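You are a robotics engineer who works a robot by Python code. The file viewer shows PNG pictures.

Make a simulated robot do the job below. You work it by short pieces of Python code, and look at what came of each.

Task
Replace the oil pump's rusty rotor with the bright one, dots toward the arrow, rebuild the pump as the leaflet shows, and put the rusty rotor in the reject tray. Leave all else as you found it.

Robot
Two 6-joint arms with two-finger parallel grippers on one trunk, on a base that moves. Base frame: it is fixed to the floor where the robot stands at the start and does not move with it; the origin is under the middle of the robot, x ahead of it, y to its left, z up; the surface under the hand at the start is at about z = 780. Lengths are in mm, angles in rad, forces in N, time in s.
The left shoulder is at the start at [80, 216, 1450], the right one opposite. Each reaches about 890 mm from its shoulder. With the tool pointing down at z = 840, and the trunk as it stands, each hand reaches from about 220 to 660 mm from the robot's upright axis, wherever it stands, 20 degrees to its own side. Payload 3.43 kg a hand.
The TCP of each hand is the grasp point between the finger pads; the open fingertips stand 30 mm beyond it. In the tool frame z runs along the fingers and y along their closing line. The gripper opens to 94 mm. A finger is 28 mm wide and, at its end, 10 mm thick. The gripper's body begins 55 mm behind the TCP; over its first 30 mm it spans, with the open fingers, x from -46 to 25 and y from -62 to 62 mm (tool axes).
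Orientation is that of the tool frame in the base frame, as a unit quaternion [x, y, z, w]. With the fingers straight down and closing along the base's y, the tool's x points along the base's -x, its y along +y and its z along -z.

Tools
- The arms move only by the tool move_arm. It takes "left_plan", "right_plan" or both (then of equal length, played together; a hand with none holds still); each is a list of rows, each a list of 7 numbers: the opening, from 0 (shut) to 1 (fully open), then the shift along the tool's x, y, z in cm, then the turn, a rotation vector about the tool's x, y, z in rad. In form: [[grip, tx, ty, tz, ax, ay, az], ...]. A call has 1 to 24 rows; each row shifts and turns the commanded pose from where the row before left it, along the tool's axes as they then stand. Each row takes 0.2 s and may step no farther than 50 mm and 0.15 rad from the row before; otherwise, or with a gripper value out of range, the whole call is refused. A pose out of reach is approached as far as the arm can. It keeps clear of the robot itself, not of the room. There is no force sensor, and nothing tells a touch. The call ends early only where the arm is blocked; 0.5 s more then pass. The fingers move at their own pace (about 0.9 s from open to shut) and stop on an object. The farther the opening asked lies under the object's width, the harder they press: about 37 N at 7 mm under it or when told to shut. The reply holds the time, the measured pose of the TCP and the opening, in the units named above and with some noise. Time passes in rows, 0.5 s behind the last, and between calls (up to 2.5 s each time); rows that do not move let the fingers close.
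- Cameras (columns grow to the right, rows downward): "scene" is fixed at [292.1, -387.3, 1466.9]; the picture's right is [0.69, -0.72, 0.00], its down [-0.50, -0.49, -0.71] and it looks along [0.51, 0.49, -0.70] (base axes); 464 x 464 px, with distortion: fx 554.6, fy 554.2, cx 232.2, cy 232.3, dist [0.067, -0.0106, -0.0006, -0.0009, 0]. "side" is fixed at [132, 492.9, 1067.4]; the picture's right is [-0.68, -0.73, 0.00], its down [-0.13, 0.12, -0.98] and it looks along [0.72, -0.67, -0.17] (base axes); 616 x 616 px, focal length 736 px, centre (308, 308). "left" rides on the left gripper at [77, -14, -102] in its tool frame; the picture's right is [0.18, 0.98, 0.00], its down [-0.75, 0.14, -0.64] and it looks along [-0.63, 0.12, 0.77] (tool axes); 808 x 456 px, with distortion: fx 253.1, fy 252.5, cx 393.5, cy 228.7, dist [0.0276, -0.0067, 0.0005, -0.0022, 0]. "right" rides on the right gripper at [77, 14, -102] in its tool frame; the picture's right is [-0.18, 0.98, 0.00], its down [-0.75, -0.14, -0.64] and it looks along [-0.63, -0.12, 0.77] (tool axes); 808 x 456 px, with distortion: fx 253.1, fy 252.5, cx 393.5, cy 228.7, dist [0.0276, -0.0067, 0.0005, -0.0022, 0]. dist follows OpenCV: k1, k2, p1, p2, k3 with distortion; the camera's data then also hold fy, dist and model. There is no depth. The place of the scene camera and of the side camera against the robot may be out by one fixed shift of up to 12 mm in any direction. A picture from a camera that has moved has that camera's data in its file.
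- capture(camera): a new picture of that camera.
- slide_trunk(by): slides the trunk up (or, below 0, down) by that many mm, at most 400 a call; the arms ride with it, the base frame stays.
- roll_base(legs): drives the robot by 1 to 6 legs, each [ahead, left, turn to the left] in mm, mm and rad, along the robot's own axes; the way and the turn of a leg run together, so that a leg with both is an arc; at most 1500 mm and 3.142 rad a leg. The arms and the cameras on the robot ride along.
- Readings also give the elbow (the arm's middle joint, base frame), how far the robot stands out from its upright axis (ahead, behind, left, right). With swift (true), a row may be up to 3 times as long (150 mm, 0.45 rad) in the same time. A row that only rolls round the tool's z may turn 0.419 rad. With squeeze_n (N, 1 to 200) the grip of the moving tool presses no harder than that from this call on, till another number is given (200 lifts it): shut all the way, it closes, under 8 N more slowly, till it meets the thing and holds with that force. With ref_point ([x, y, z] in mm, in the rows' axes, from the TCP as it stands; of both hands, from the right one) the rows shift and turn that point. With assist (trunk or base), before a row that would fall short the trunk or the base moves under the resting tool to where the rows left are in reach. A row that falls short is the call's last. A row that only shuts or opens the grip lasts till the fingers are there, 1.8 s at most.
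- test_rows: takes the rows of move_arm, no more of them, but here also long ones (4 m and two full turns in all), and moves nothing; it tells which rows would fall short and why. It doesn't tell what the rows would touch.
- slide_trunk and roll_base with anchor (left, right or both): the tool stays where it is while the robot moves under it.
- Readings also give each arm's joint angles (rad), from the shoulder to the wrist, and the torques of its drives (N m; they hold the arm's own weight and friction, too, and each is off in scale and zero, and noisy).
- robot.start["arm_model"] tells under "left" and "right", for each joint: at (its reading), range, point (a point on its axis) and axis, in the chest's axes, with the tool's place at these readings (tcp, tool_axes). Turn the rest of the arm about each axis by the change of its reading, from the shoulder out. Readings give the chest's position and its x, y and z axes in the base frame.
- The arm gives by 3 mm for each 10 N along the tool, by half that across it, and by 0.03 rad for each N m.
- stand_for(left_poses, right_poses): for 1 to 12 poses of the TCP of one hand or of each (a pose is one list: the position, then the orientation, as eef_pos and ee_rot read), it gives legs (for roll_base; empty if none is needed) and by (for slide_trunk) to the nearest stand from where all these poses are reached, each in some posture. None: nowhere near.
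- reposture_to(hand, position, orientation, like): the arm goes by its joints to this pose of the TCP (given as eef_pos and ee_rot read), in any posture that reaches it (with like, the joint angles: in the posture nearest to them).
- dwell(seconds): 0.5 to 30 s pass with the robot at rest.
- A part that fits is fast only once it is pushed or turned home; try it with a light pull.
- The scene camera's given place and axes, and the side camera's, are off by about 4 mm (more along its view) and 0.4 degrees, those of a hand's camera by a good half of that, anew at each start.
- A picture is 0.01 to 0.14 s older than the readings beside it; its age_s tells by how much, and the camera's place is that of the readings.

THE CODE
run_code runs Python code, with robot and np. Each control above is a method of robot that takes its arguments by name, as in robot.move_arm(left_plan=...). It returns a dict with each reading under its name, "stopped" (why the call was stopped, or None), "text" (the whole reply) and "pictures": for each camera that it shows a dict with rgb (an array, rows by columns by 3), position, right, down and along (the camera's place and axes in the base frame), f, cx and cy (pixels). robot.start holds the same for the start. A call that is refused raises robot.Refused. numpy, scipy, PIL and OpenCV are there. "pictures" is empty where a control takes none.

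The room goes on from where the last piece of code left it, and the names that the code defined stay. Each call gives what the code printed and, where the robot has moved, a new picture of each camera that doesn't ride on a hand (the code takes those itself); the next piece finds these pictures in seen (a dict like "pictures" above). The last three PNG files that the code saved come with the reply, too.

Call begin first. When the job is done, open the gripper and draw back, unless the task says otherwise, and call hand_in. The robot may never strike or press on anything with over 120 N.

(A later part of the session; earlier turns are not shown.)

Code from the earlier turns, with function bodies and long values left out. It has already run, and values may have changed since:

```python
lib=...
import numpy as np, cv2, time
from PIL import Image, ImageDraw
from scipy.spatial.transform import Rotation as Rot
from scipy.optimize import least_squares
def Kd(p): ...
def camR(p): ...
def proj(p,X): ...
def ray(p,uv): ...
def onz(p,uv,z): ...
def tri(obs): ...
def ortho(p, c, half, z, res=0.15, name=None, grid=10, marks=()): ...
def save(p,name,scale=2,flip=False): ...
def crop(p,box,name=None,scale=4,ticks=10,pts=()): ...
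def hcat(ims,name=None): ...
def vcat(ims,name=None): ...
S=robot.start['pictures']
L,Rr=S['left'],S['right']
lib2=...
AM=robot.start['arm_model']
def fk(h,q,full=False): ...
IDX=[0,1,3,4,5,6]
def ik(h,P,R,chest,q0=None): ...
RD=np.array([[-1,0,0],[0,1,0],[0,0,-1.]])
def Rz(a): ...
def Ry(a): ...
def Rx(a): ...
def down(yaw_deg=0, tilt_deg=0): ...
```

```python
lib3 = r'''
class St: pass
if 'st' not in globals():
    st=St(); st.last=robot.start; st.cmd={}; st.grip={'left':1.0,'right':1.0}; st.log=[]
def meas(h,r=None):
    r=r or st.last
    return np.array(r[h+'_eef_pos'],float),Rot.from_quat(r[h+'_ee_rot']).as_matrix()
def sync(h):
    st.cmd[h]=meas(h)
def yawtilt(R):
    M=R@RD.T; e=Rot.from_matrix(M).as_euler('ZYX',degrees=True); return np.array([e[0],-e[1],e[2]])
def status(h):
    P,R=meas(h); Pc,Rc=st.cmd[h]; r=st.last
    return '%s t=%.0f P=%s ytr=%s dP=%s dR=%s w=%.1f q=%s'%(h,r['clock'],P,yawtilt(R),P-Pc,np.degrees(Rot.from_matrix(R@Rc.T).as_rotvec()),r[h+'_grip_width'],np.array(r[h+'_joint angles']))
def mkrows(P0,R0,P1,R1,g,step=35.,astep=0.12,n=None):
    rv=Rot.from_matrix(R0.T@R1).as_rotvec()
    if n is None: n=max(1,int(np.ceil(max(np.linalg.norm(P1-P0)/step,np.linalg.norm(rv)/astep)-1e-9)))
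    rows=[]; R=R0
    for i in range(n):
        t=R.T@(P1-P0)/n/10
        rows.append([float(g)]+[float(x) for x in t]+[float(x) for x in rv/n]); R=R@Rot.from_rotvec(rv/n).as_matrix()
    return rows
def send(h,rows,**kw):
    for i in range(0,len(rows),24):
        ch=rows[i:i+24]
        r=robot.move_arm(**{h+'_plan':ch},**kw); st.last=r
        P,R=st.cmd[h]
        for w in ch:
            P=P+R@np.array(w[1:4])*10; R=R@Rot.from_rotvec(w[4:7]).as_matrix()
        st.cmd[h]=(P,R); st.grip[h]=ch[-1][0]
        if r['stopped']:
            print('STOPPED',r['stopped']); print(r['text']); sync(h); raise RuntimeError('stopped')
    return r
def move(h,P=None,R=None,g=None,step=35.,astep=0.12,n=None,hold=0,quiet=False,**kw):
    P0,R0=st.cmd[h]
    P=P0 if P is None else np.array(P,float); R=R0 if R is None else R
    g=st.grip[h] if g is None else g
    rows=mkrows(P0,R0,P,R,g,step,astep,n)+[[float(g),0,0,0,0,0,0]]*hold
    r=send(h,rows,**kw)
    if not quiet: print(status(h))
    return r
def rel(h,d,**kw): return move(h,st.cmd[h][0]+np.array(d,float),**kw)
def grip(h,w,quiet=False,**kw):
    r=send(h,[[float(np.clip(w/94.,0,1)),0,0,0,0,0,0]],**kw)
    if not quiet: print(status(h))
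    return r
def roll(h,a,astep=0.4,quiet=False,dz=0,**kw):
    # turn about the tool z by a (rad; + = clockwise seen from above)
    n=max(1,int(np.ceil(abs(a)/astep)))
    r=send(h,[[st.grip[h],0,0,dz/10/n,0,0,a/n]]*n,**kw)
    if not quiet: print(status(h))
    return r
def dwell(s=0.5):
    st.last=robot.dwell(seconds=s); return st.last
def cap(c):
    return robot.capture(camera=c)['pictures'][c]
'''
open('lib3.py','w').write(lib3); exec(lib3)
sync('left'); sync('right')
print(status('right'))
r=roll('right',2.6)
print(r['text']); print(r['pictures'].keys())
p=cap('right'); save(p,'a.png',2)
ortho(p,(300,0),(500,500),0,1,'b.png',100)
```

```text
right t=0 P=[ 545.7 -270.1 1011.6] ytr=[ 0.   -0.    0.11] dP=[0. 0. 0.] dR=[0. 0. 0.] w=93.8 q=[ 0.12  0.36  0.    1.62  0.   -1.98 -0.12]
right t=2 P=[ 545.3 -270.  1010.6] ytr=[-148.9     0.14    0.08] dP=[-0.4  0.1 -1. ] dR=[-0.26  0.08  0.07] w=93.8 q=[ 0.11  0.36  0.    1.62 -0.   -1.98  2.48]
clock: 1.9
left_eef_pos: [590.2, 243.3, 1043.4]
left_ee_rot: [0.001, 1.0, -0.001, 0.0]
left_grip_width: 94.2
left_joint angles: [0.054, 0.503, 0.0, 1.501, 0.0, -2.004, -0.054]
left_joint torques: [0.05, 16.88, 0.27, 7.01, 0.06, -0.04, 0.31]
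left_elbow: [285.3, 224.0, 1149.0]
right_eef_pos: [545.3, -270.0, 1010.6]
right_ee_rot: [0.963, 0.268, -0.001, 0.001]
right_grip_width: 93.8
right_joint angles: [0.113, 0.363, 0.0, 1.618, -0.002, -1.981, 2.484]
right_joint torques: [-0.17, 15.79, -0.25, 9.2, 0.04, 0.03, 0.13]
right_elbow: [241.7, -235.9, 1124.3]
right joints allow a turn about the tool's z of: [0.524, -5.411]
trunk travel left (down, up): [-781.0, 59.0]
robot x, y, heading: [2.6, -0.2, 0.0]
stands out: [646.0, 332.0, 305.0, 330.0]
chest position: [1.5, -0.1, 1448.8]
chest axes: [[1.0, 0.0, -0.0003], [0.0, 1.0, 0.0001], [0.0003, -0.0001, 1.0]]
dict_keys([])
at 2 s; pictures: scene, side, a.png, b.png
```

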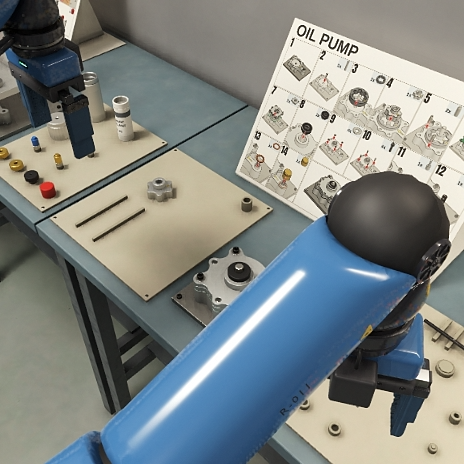

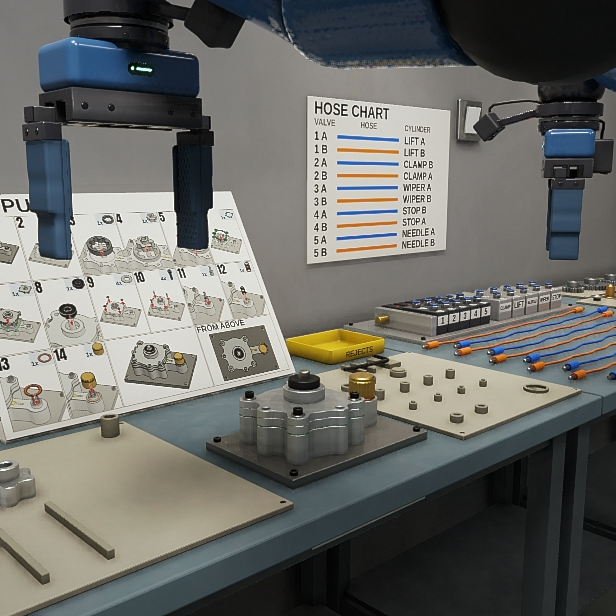

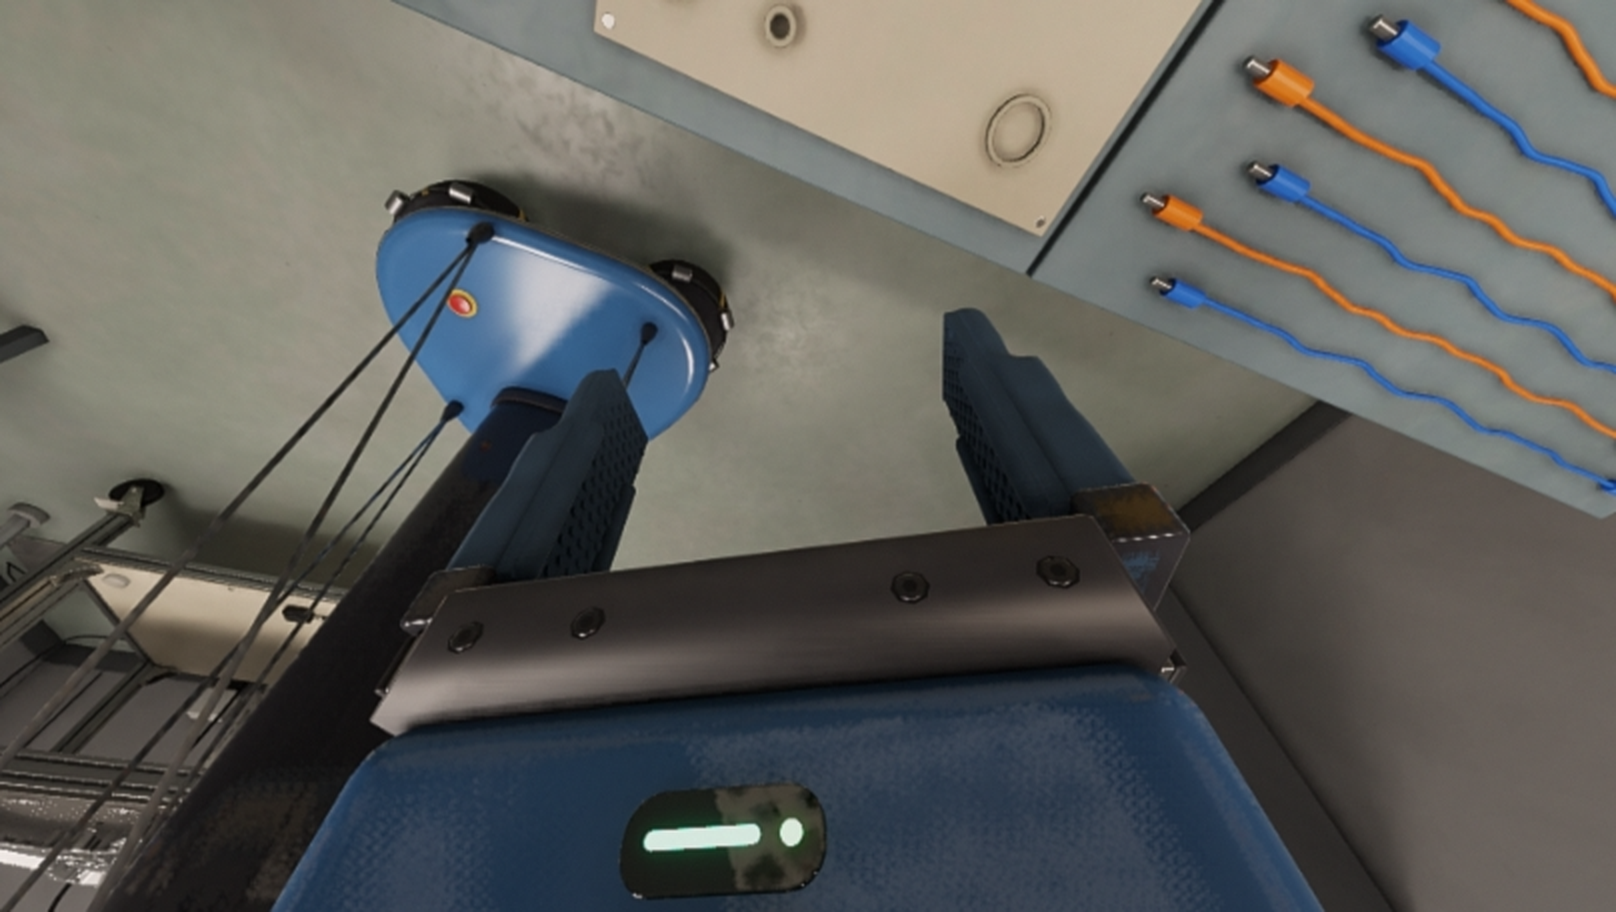

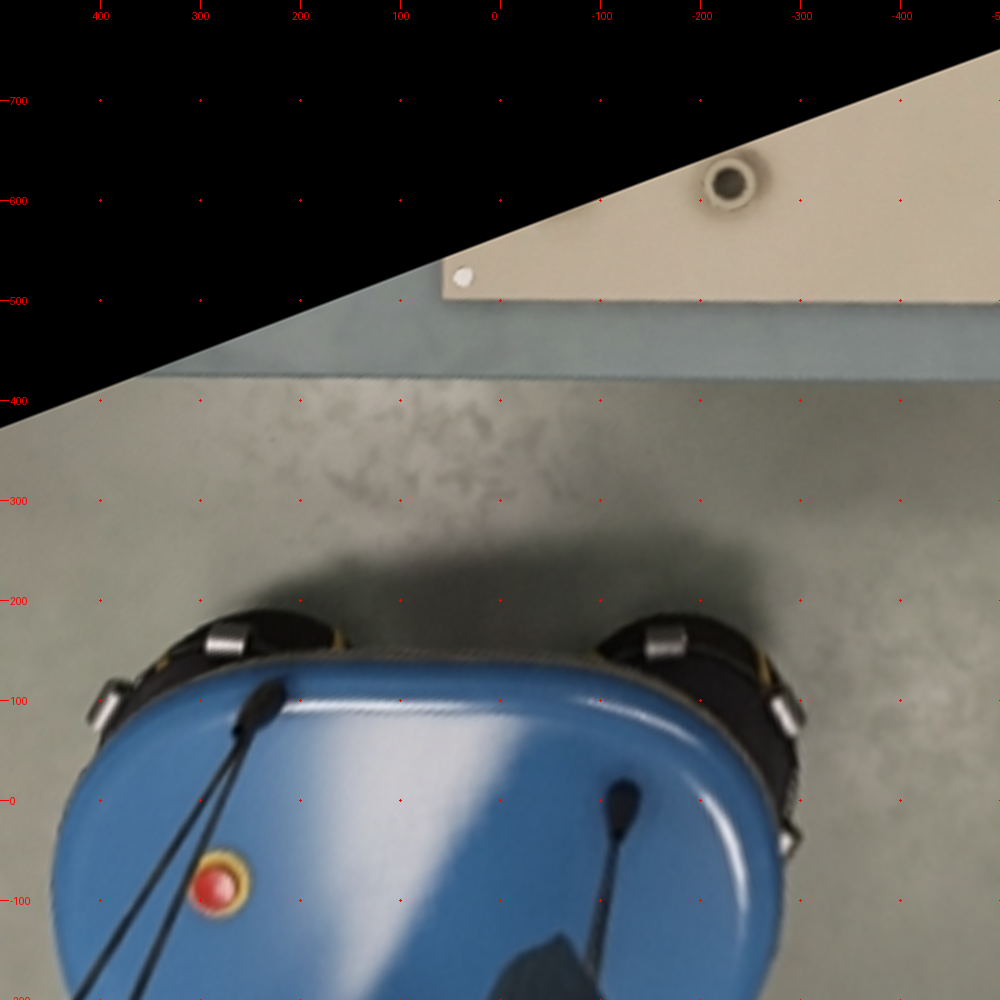

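```python
roll('right',-2.6)
r=robot.roll_base(legs=[[240,-30,0]]); st.last=r; print(r['text'])
sync('left'); sync('right')
pl=cap('left'); pr=cap('right'); save(pl,'a.png',2,True); save(pr,'b.png',2,True)
```

```text
right t=4 P=[ 546.2 -269.2 1013. ] ytr=[0.46 0.   0.23] dP=[0.5 0.9 1.4] dR=[ 0.11 -0.    0.46] w=93.8 q=[ 0.12  0.36  0.    1.62  0.   -1.98 -0.12]
clock: 6.6
left_eef_pos: [834.1, 210.2, 1042.4]
left_ee_rot: [0.002, 1.0, 0.0, -0.002]
left_grip_width: 94.2
left_joint angles: [0.054, 0.501, 0.0, 1.503, 0.0, -2.005, -0.054]
left_joint torques: [0.44, 16.07, -0.05, 7.2, 0.07, -0.11, 0.29]
left_elbow: [530.2, 194.6, 1150.1]
right_eef_pos: [789.0, -302.9, 1010.3]
right_ee_rot: [0.001, 1.0, 0.002, -0.001]
right_grip_width: 93.8
right_joint angles: [0.119, 0.361, 0.0, 1.621, 0.003, -1.983, -0.119]
right_joint torques: [0.19, 15.28, -0.07, 9.14, -0.01, -0.04, 0.18]
right_elbow: [484.8, -267.2, 1124.3]
trunk travel left (down, up): [-781.0, 59.0]
robot x, y, heading: [241.4, -31.3, -0.004]
stands out: [638.0, 394.0, 332.0, 334.0]
chest position: [244.7, -30.6, 1449.4]
chest axes: [[1.0, -0.003, -0.0025], [0.003, 1.0, -0.0001], [0.0025, 0.0001, 1.0]]
at 7 s; pictures: scene, side, a.png, b.png
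```

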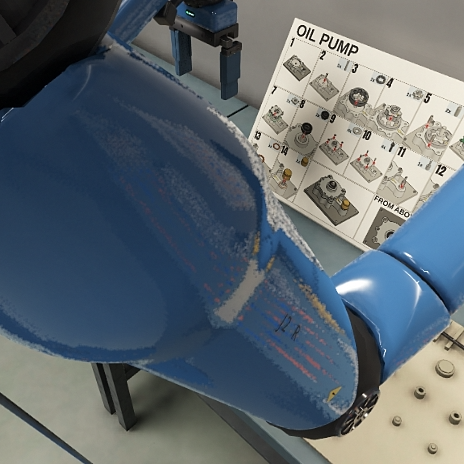

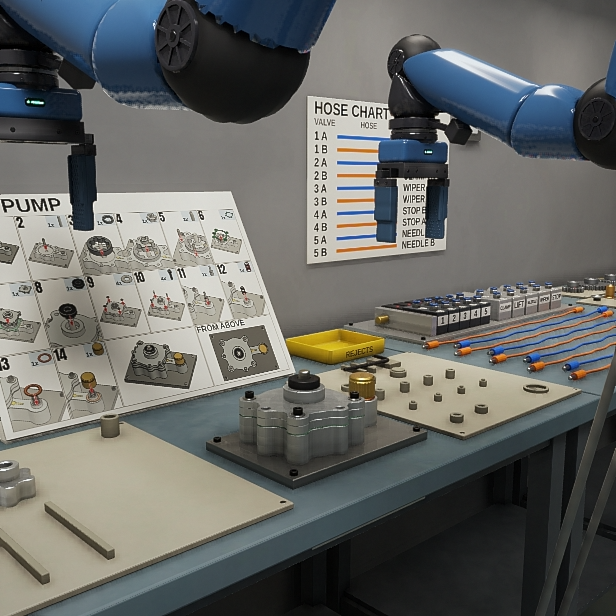

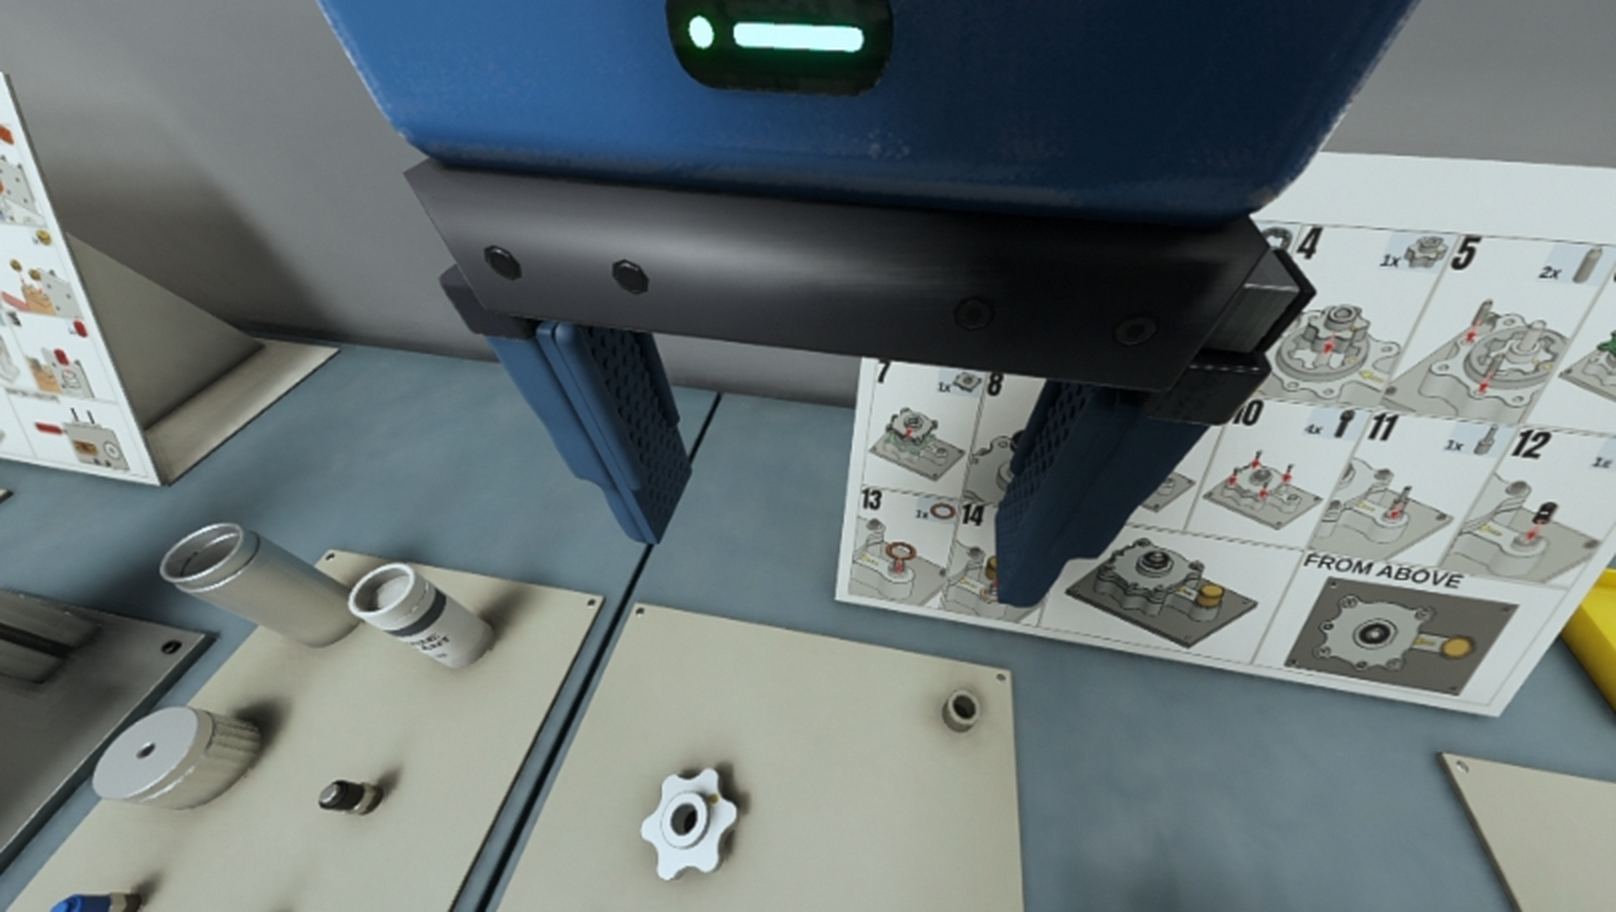

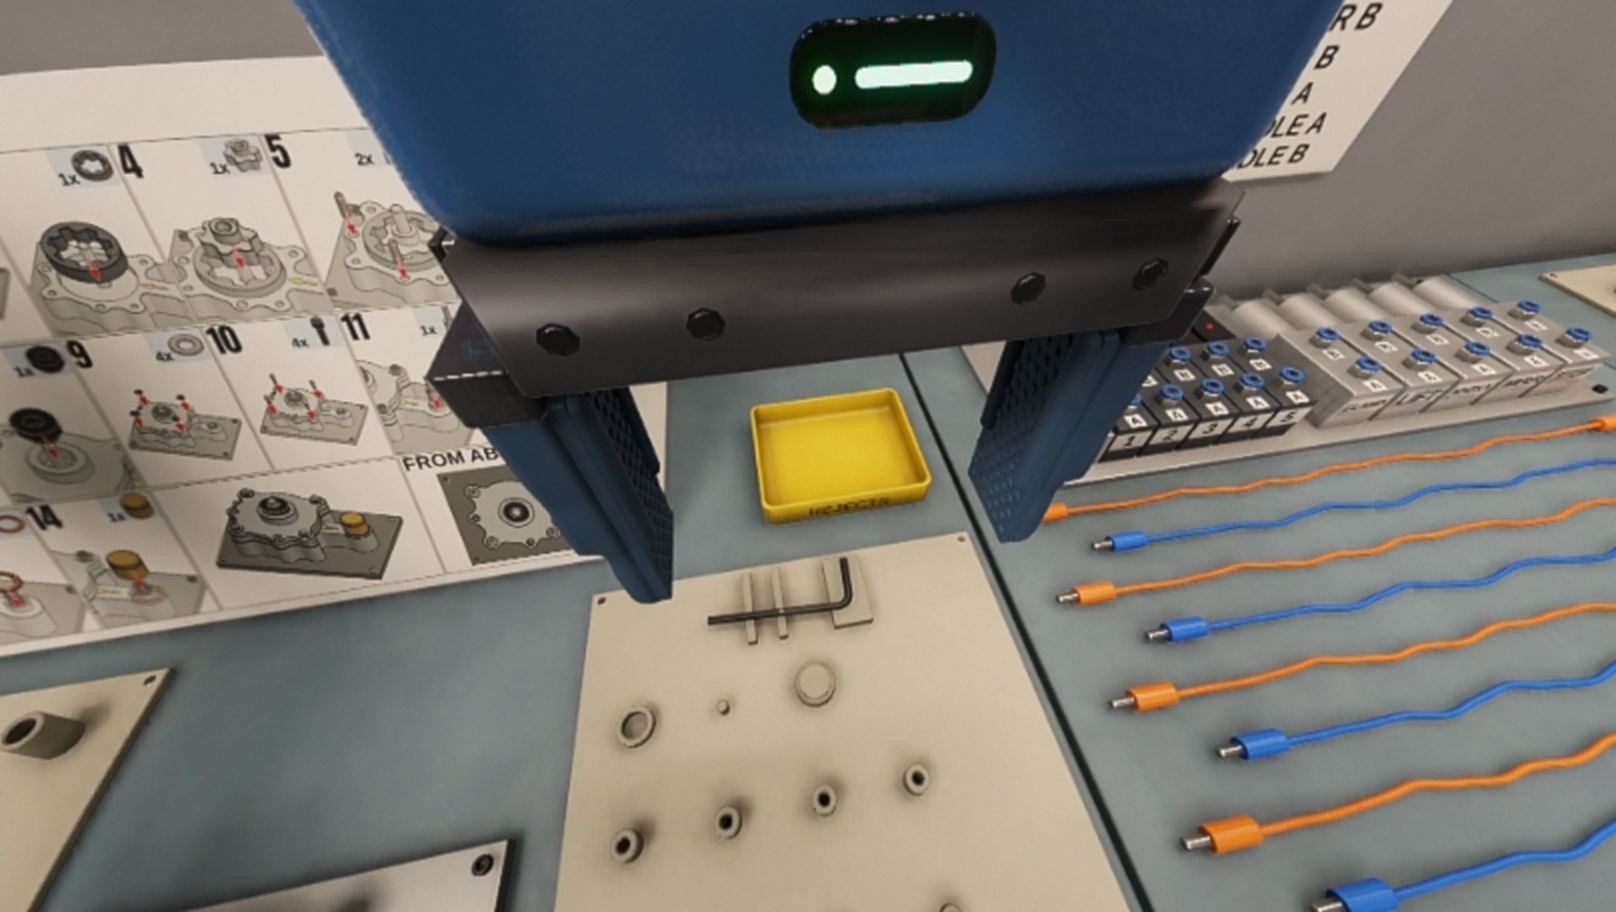

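```python
dwell(2); sync('left'); sync('right'); print(st.last['chest position'],st.last['chest axes'])
move('left',(880,60,1050),down(0,45))
move('left',(972,10,1040),down(0,45))
p1=cap('left')
def leaf(p,y0,y1,s0,s1,res=0.2,name=None):
    O=np.array([917.,0,783]); U=np.array([0.5,0,0.866])
    ys=np.arange(y0,y1,-res); ss=np.arange(s1,s0,-res)
    SS,YY=np.meshgrid(ss,ys,indexing='ij')
    X=O+SS.reshape(-1,1)*U+YY.reshape(-1,1)*np.array([0,1.,0])
    uv=proj(p,X).astype(np.float32)
    im=Image.fromarray(cv2.remap(np.ascontiguousarray(p['rgb']),uv[:,0].reshape(SS.shape),uv[:,1].reshape(SS.shape),cv2.INTER_CUBIC))
    if name: im.save(name)
    return im
save(p1,'a.png',2,True); leaf(p1,150,-150,90,280,0.18,'b.png')
```

```text
[241.8, -31.4, 1450.2] [[1.0, -0.0031, -0.0004], [0.0031, 1.0, 0.0], [0.0004, 0.0, 1.0]]
left t=10 P=[ 878.8   60.7 1051.3] ytr=[ 0.3  44.92 -0.12] dP=[-1.2  0.7  1.3] dR=[-0.09  0.08  0.21] w=94.2 q=[-0.29  0.24  0.    1.72 -0.22 -1.21  0.29]
left t=12 P=[ 970.6    9.4 1038.8] ytr=[ 0.21 44.92 -0.21] dP=[-1.4 -0.6 -1.2] dR=[-0.15  0.08  0.06] w=94.2 q=[-0.33  0.53  0.    1.24 -0.27 -1.03  0.39]
at 12 s; pictures: scene, side, a.png, b.png
```

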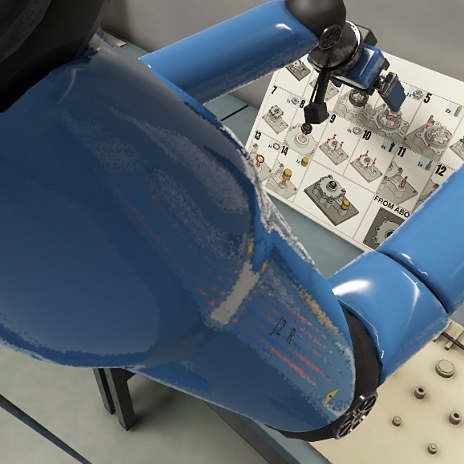

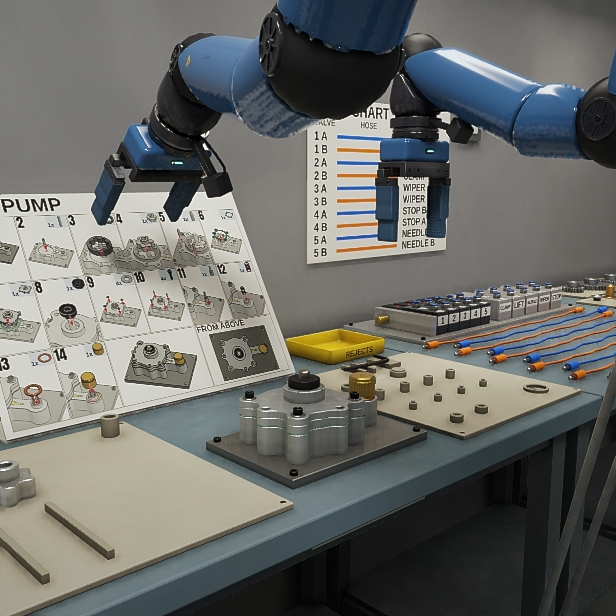

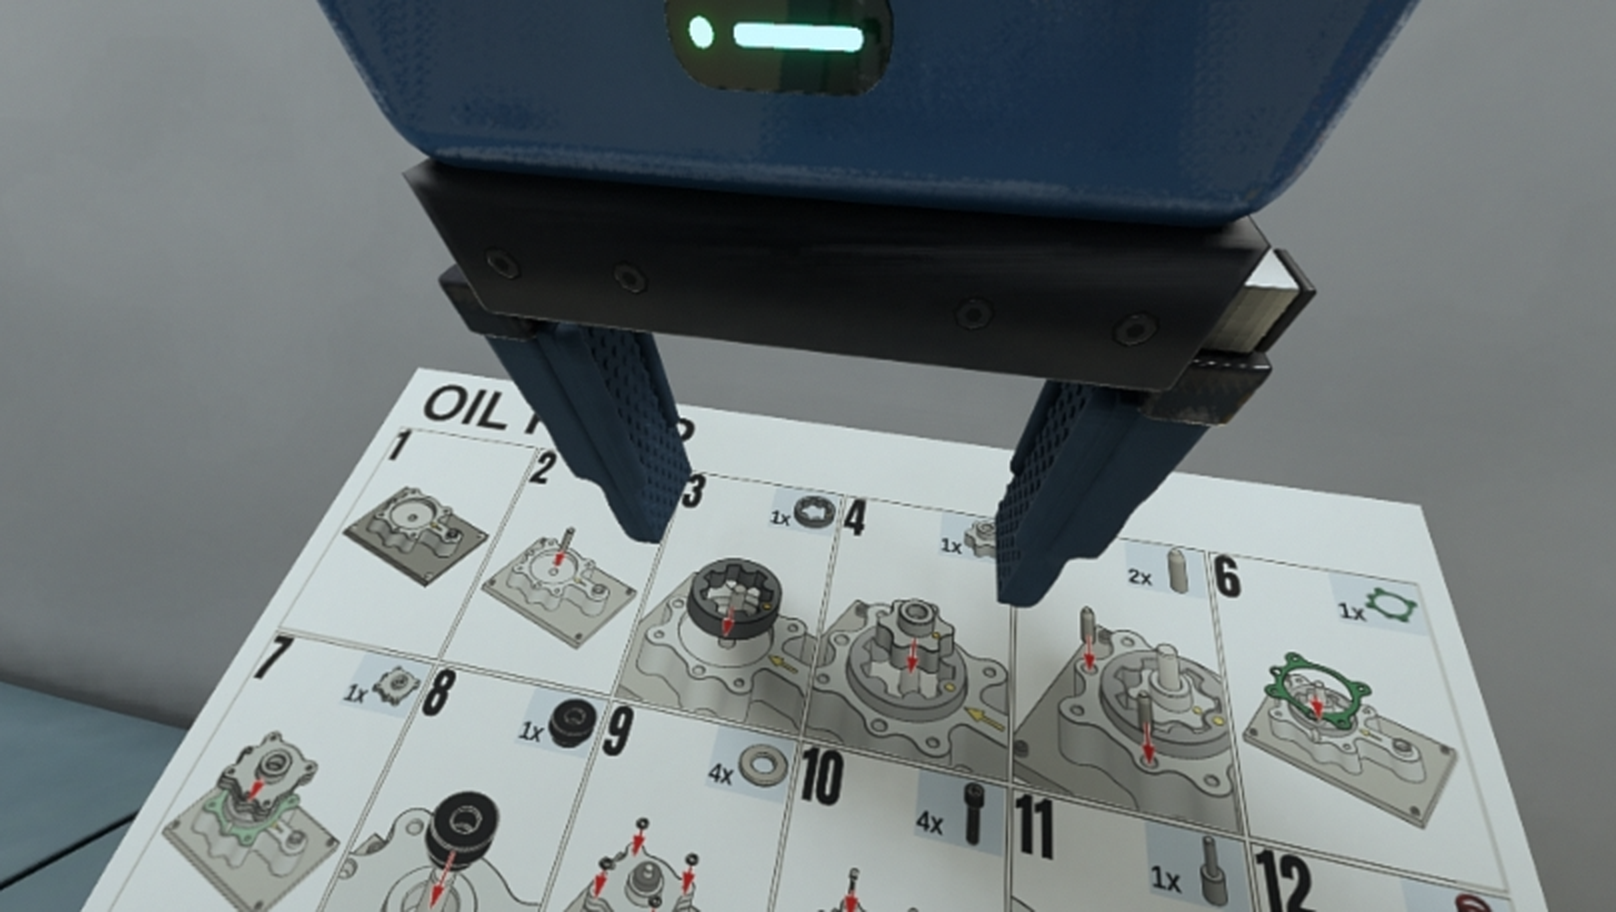

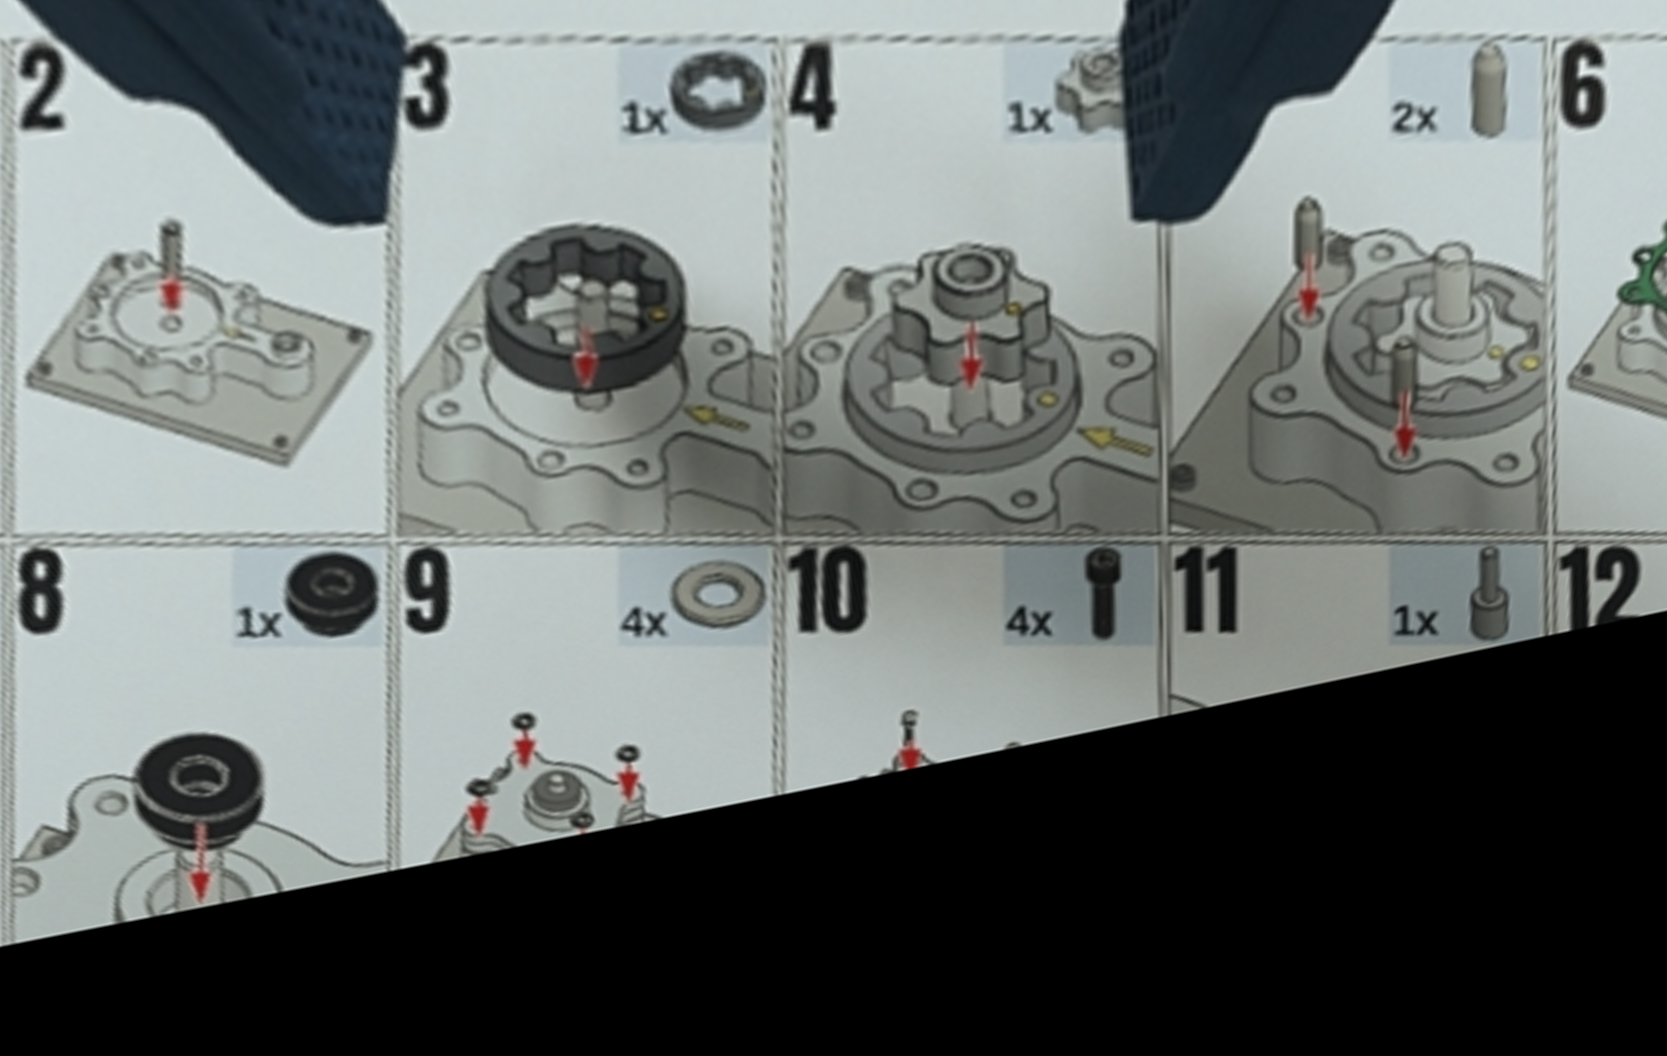

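```python
move('left',(972-45,60,1040-78),down(0,45))
p2=cap('left'); leaf(p2,220,-80,0,190,0.18,'a.png')
move('left',(972-45,-70,1040-78),down(0,45))
p3=cap('left'); leaf(p3,90,-210,0,190,0.18,'b.png')
```

```text
left t=13 P=[927.5  60.4 958.9] ytr=[ 0.21 45.03 -0.21] dP=[ 0.5  0.4 -3.1] dR=[-0.15 -0.03  0.06] w=94.2 q=[-0.26  0.34  0.    1.3  -0.24 -0.88  0.35]
left t=15 P=[926.3 -70.4 958.1] ytr=[ 0.21 45.03 -0.21] dP=[-0.7 -0.4 -3.9] dR=[-0.15 -0.03  0.06] w=94.2 q=[-0.5   0.51  0.    1.02 -0.47 -0.87  0.69]
at 15 s; pictures: scene, side, a.png, b.png
```

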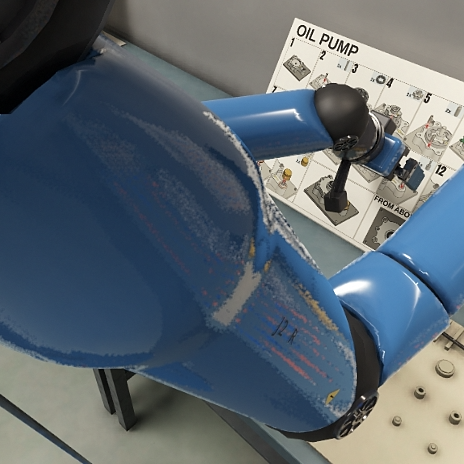

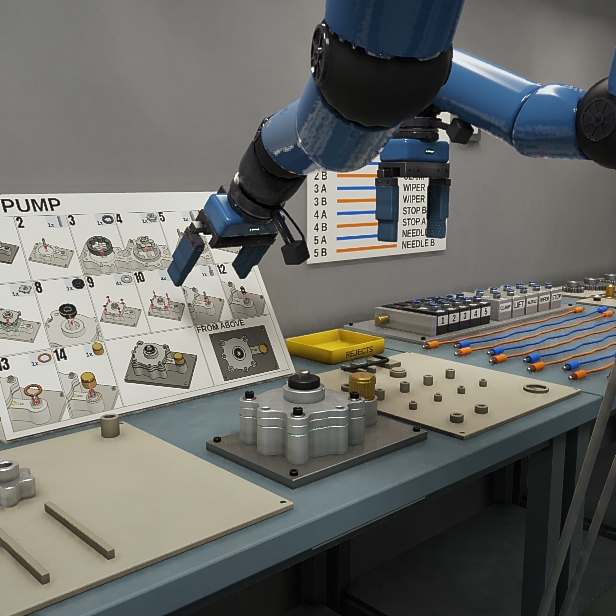

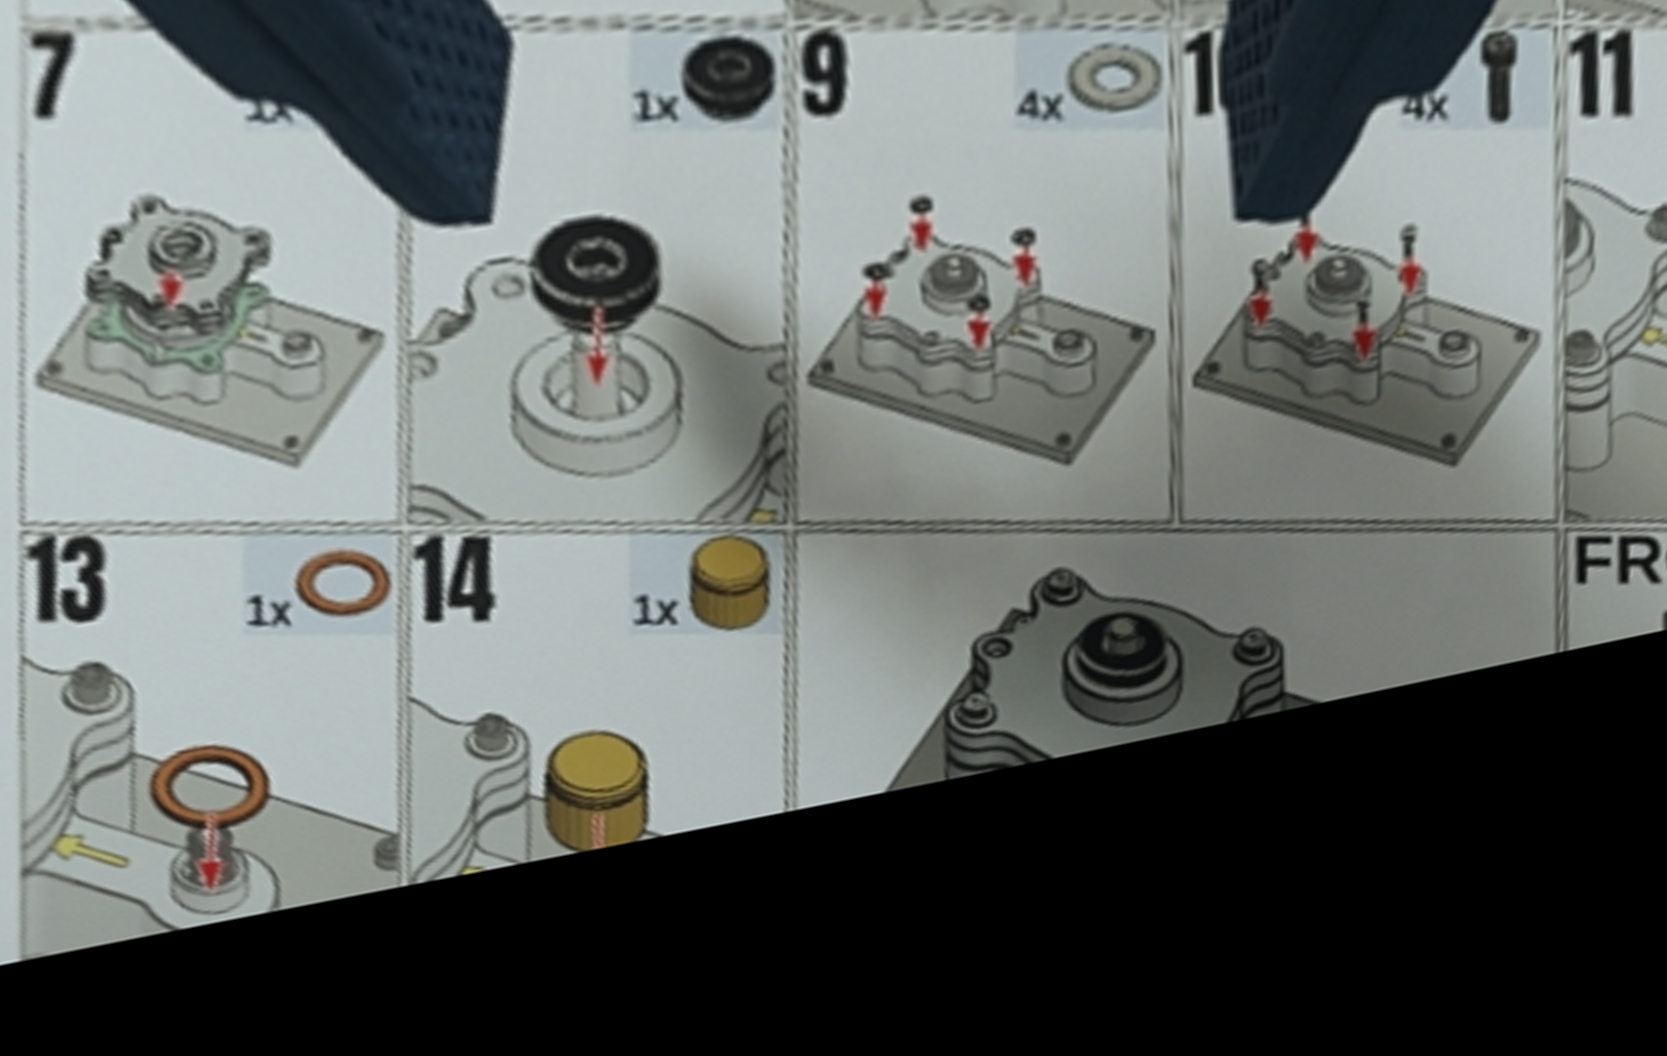

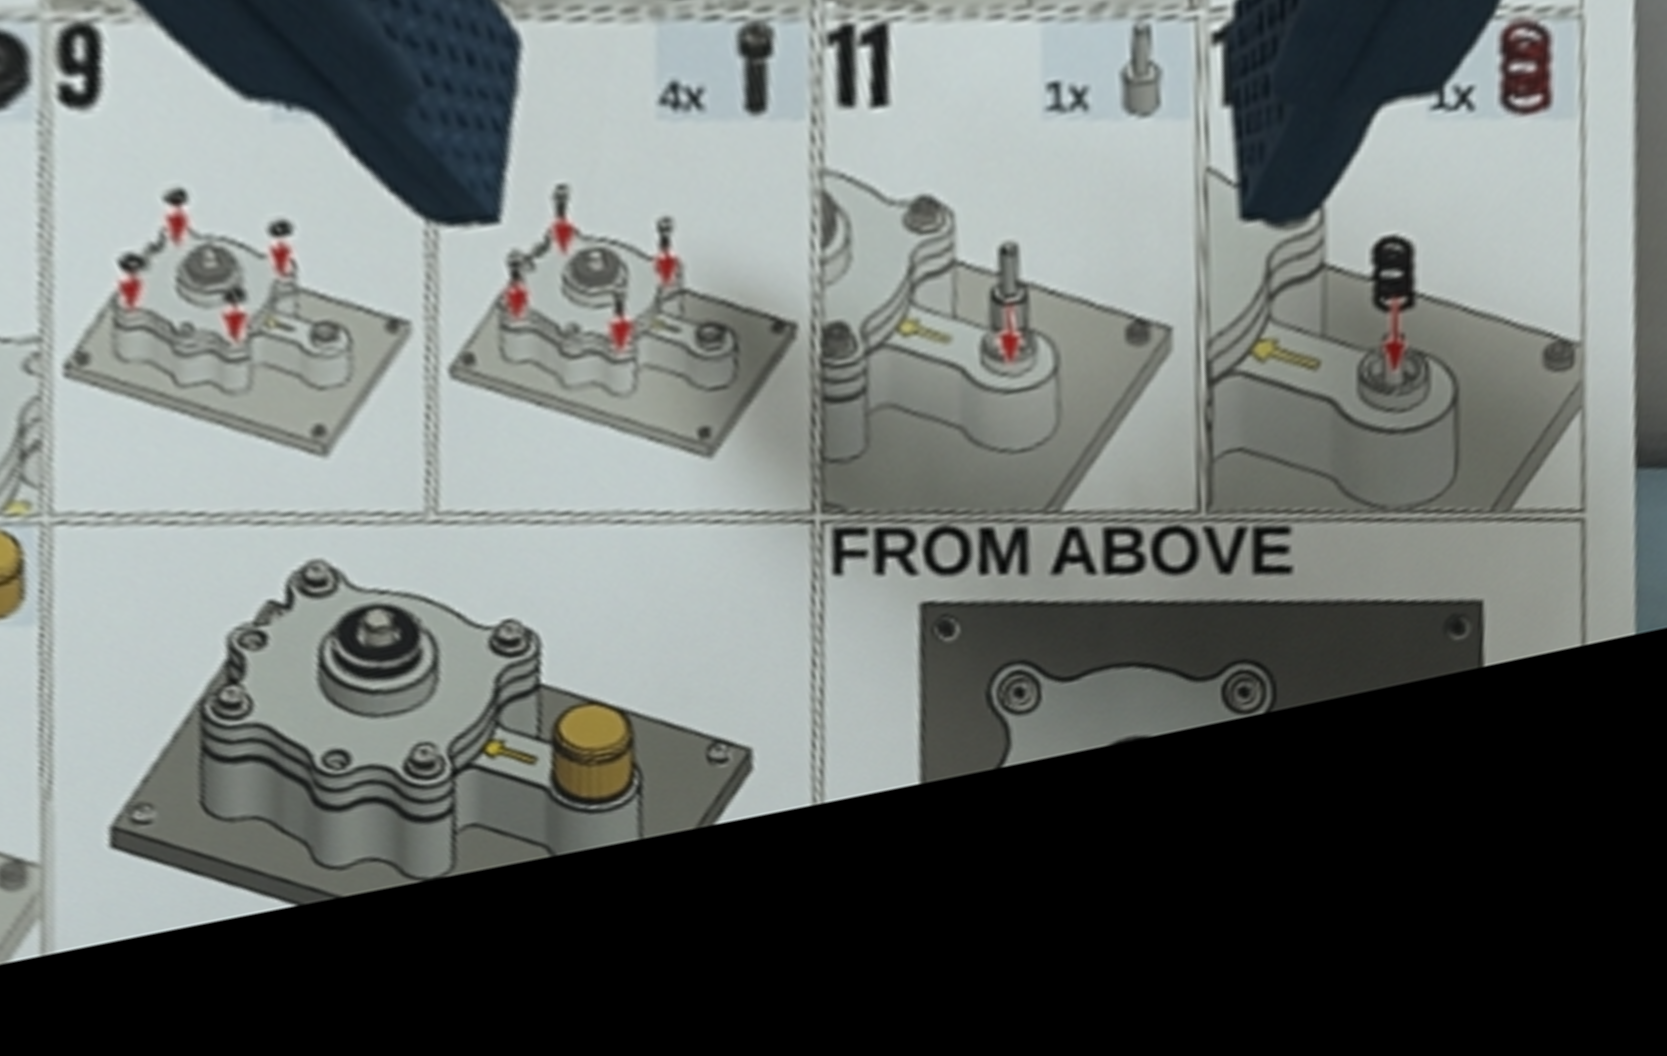

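```python
move('left',(800,0,990),down(0,20))
move('left',(700,0,960),down(0,0))
for i in range(4):
    move('left',n=1)
for i in range(4):
    rel('left',(0,0,-1))
for i in range(4):
    rel('left',(0,0,1))
for i in range(4):
    rel('left',(0.5,0,0))
for i in range(4):
    rel('left',(0,0.5,0))
for i in range(3):
    dwell(); print(status('left'))
p=cap('left'); save(p,'a.png',2,True)
```

```text
left t=16 P=[798.5  -1.6 989.1] ytr=[-0.02 20.28  0.12] dP=[-1.5 -1.6 -0.9] dR=[ 0.11 -0.28  0.02] w=94.2 q=[-0.42  0.28  0.    1.64 -0.14 -1.59  0.4 ]
left t=18 P=[698.7  -0.  959.2] ytr=[ 0.   -0.   -0.23] dP=[-1.3  0.  -0.8] dR=[-0.23  0.    0.  ] w=94.2 q=[-0.45  0.2   0.    1.69  0.   -1.88  0.45]
left t=18 P=[700.6  -2.  957.6] ytr=[ 0.   -0.23  0.11] dP=[ 0.6 -2.  -2.4] dR=[0.11 0.23 0.  ] w=94.2 q=[-0.45  0.2   0.    1.68  0.   -1.89  0.46]
left t=18 P=[700.6  -1.9 957.7] ytr=[ 0.   -0.23  0.11] dP=[ 0.6 -1.9 -2.3] dR=[0.11 0.23 0.  ] w=94.2 q=[-0.45  0.2   0.    1.68  0.   -1.89  0.46]
left t=19 P=[700.8  -2.1 957.7] ytr=[ 0.   -0.23  0.11] dP=[ 0.8 -2.1 -2.3] dR=[0.11 0.23 0.  ] w=94.2 q=[-0.45  0.2   0.    1.68  0.   -1.89  0.46]
left t=19 P=[700.7  -2.  957.8] ytr=[ 0.   -0.23  0.11] dP=[ 0.7 -2.  -2.2] dR=[0.11 0.23 0.  ] w=94.2 q=[-0.45  0.2   0.    1.68  0.   -1.89  0.46]
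left t=20 P=[700.3  -2.2 956.9] ytr=[ 0.   -0.23  0.11] dP=[ 0.3 -2.2 -2.1] dR=[0.11 0.23 0.  ] w=94.2 q=[-0.45  0.2   0.    1.68  0.   -1.88  0.45]
left t=20 P=[700.4  -2.4 956.5] ytr=[ 0.   -0.23  0.11] dP=[ 0.4 -2.4 -1.5] dR=[0.11 0.23 0.  ] w=94.2 q=[-0.45  0.2   0.    1.68  0.   -1.88  0.45]
left t=21 P=[699.8  -1.4 955.3] ytr=[ 0.   -0.23  0.11] dP=[-0.2 -1.4 -1.7] dR=[0.11 0.23 0.  ] w=94.2 q=[-0.45  0.2   0.    1.68  0.   -1.88  0.45]
left t=21 P=[700.9   0.  953.9] ytr=[ 0.   -0.23  0.11] dP=[ 0.9  0.  -2.1] dR=[0.11 0.23 0.  ] w=94.2 q=[-0.45  0.2   0.    1.67  0.   -1.87  0.45]
left t=21 P=[700.8   0.1 954. ] ytr=[ 0.   -0.23  0.11] dP=[ 0.8  0.1 -3. ] dR=[0.11 0.23 0.  ] w=94.2 q=[-0.45  0.2   0.    1.67  0.   -1.87  0.45]
left t=22 P=[700.9   1.  956.3] ytr=[ 0.   -0.23  0.11] dP=[ 0.9  1.  -1.7] dR=[0.11 0.23 0.  ] w=94.2 q=[-0.45  0.2   0.    1.68  0.   -1.88  0.45]
left t=22 P=[701.5  -0.  956.2] ytr=[ 0.   -0.23  0.11] dP=[ 1.5  0.  -2.8] dR=[0.11 0.23 0.  ] w=94.2 q=[-0.45  0.2   0.    1.68  0.   -1.88  0.45]
left t=23 P=[700.3  -0.1 958.7] ytr=[ 0.   -0.23  0.11] dP=[ 0.3 -0.1 -1.3] dR=[0.11 0.23 0.  ] w=94.2 q=[-0.45  0.2   0.    1.69  0.   -1.89  0.45]
left t=23 P=[701.   -1.2 957.5] ytr=[ 0.   -0.23  0.11] dP=[ 0.5 -1.2 -2.5] dR=[0.11 0.23 0.  ] w=94.2 q=[-0.45  0.2   0.    1.68  0.   -1.89  0.45]
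left t=24 P=[700.8  -0.2 959.3] ytr=[ 0.   -0.23  0.11] dP=[-0.2 -0.2 -0.7] dR=[0.11 0.23 0.  ] w=94.2 q=[-0.45  0.2   0.    1.68  0.   -1.89  0.45]
left t=24 P=[701.1  -0.2 958.9] ytr=[ 0.   -0.23  0.11] dP=[-0.4 -0.2 -1.1] dR=[0.11 0.23 0.  ] w=94.2 q=[-0.45  0.2   0.    1.68  0.   -1.89  0.45]
left t=25 P=[701.2  -0.2 958.9] ytr=[ 0.   -0.23  0.11] dP=[-0.8 -0.2 -1.1] dR=[0.11 0.23 0.  ] w=94.2 q=[-0.45  0.2   0.    1.68  0.   -1.89  0.45]
left t=25 P=[702.    0.1 958.8] ytr=[ 0.   -0.23  0.11] dP=[ 0.  -0.4 -1.2] dR=[0.11 0.23 0.  ] w=94.2 q=[-0.45  0.2   0.    1.68  0.   -1.89  0.45]
left t=26 P=[701.9   0.1 959. ] ytr=[ 0.   -0.23  0.11] dP=[-0.1 -0.9 -1. ] dR=[0.11 0.23 0.  ] w=94.2 q=[-0.45  0.2   0.    1.68  0.   -1.89  0.45]
left t=26 P=[702.4   0.3 957.9] ytr=[ 0.   -0.23  0.11] dP=[ 0.4 -1.2 -2.1] dR=[0.11 0.23 0.  ] w=94.2 q=[-0.45  0.2   0.    1.68  0.   -1.89  0.45]
left t=26 P=[702.4   0.4 957.9] ytr=[ 0.   -0.11  0.11] dP=[ 0.4 -1.6 -2.1] dR=[0.11 0.11 0.  ] w=94.2 q=[-0.45  0.2   0.    1.68  0.   -1.89  0.45]
left t=27 P=[701.4   2.  958.1] ytr=[ 0.   -0.23  0.11] dP=[-0.6 -0.  -1.9] dR=[0.11 0.23 0.  ] w=94.2 q=[-0.45  0.2   0.    1.68  0.   -1.89  0.45]
left t=27 P=[701.7   2.1 958.2] ytr=[ 0.   -0.23  0.11] dP=[-0.3  0.1 -1.8] dR=[0.11 0.23 0.  ] w=94.2 q=[-0.44  0.2   0.    1.68  0.   -1.89  0.45]
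left t=28 P=[701.7   2.1 958.2] ytr=[ 0.   -0.23  0.11] dP=[-0.3  0.1 -1.8] dR=[0.11 0.23 0.  ] w=94.2 q=[-0.44  0.2   0.    1.68  0.   -1.89  0.45]
at 28 s; pictures: scene, side, a.png
```

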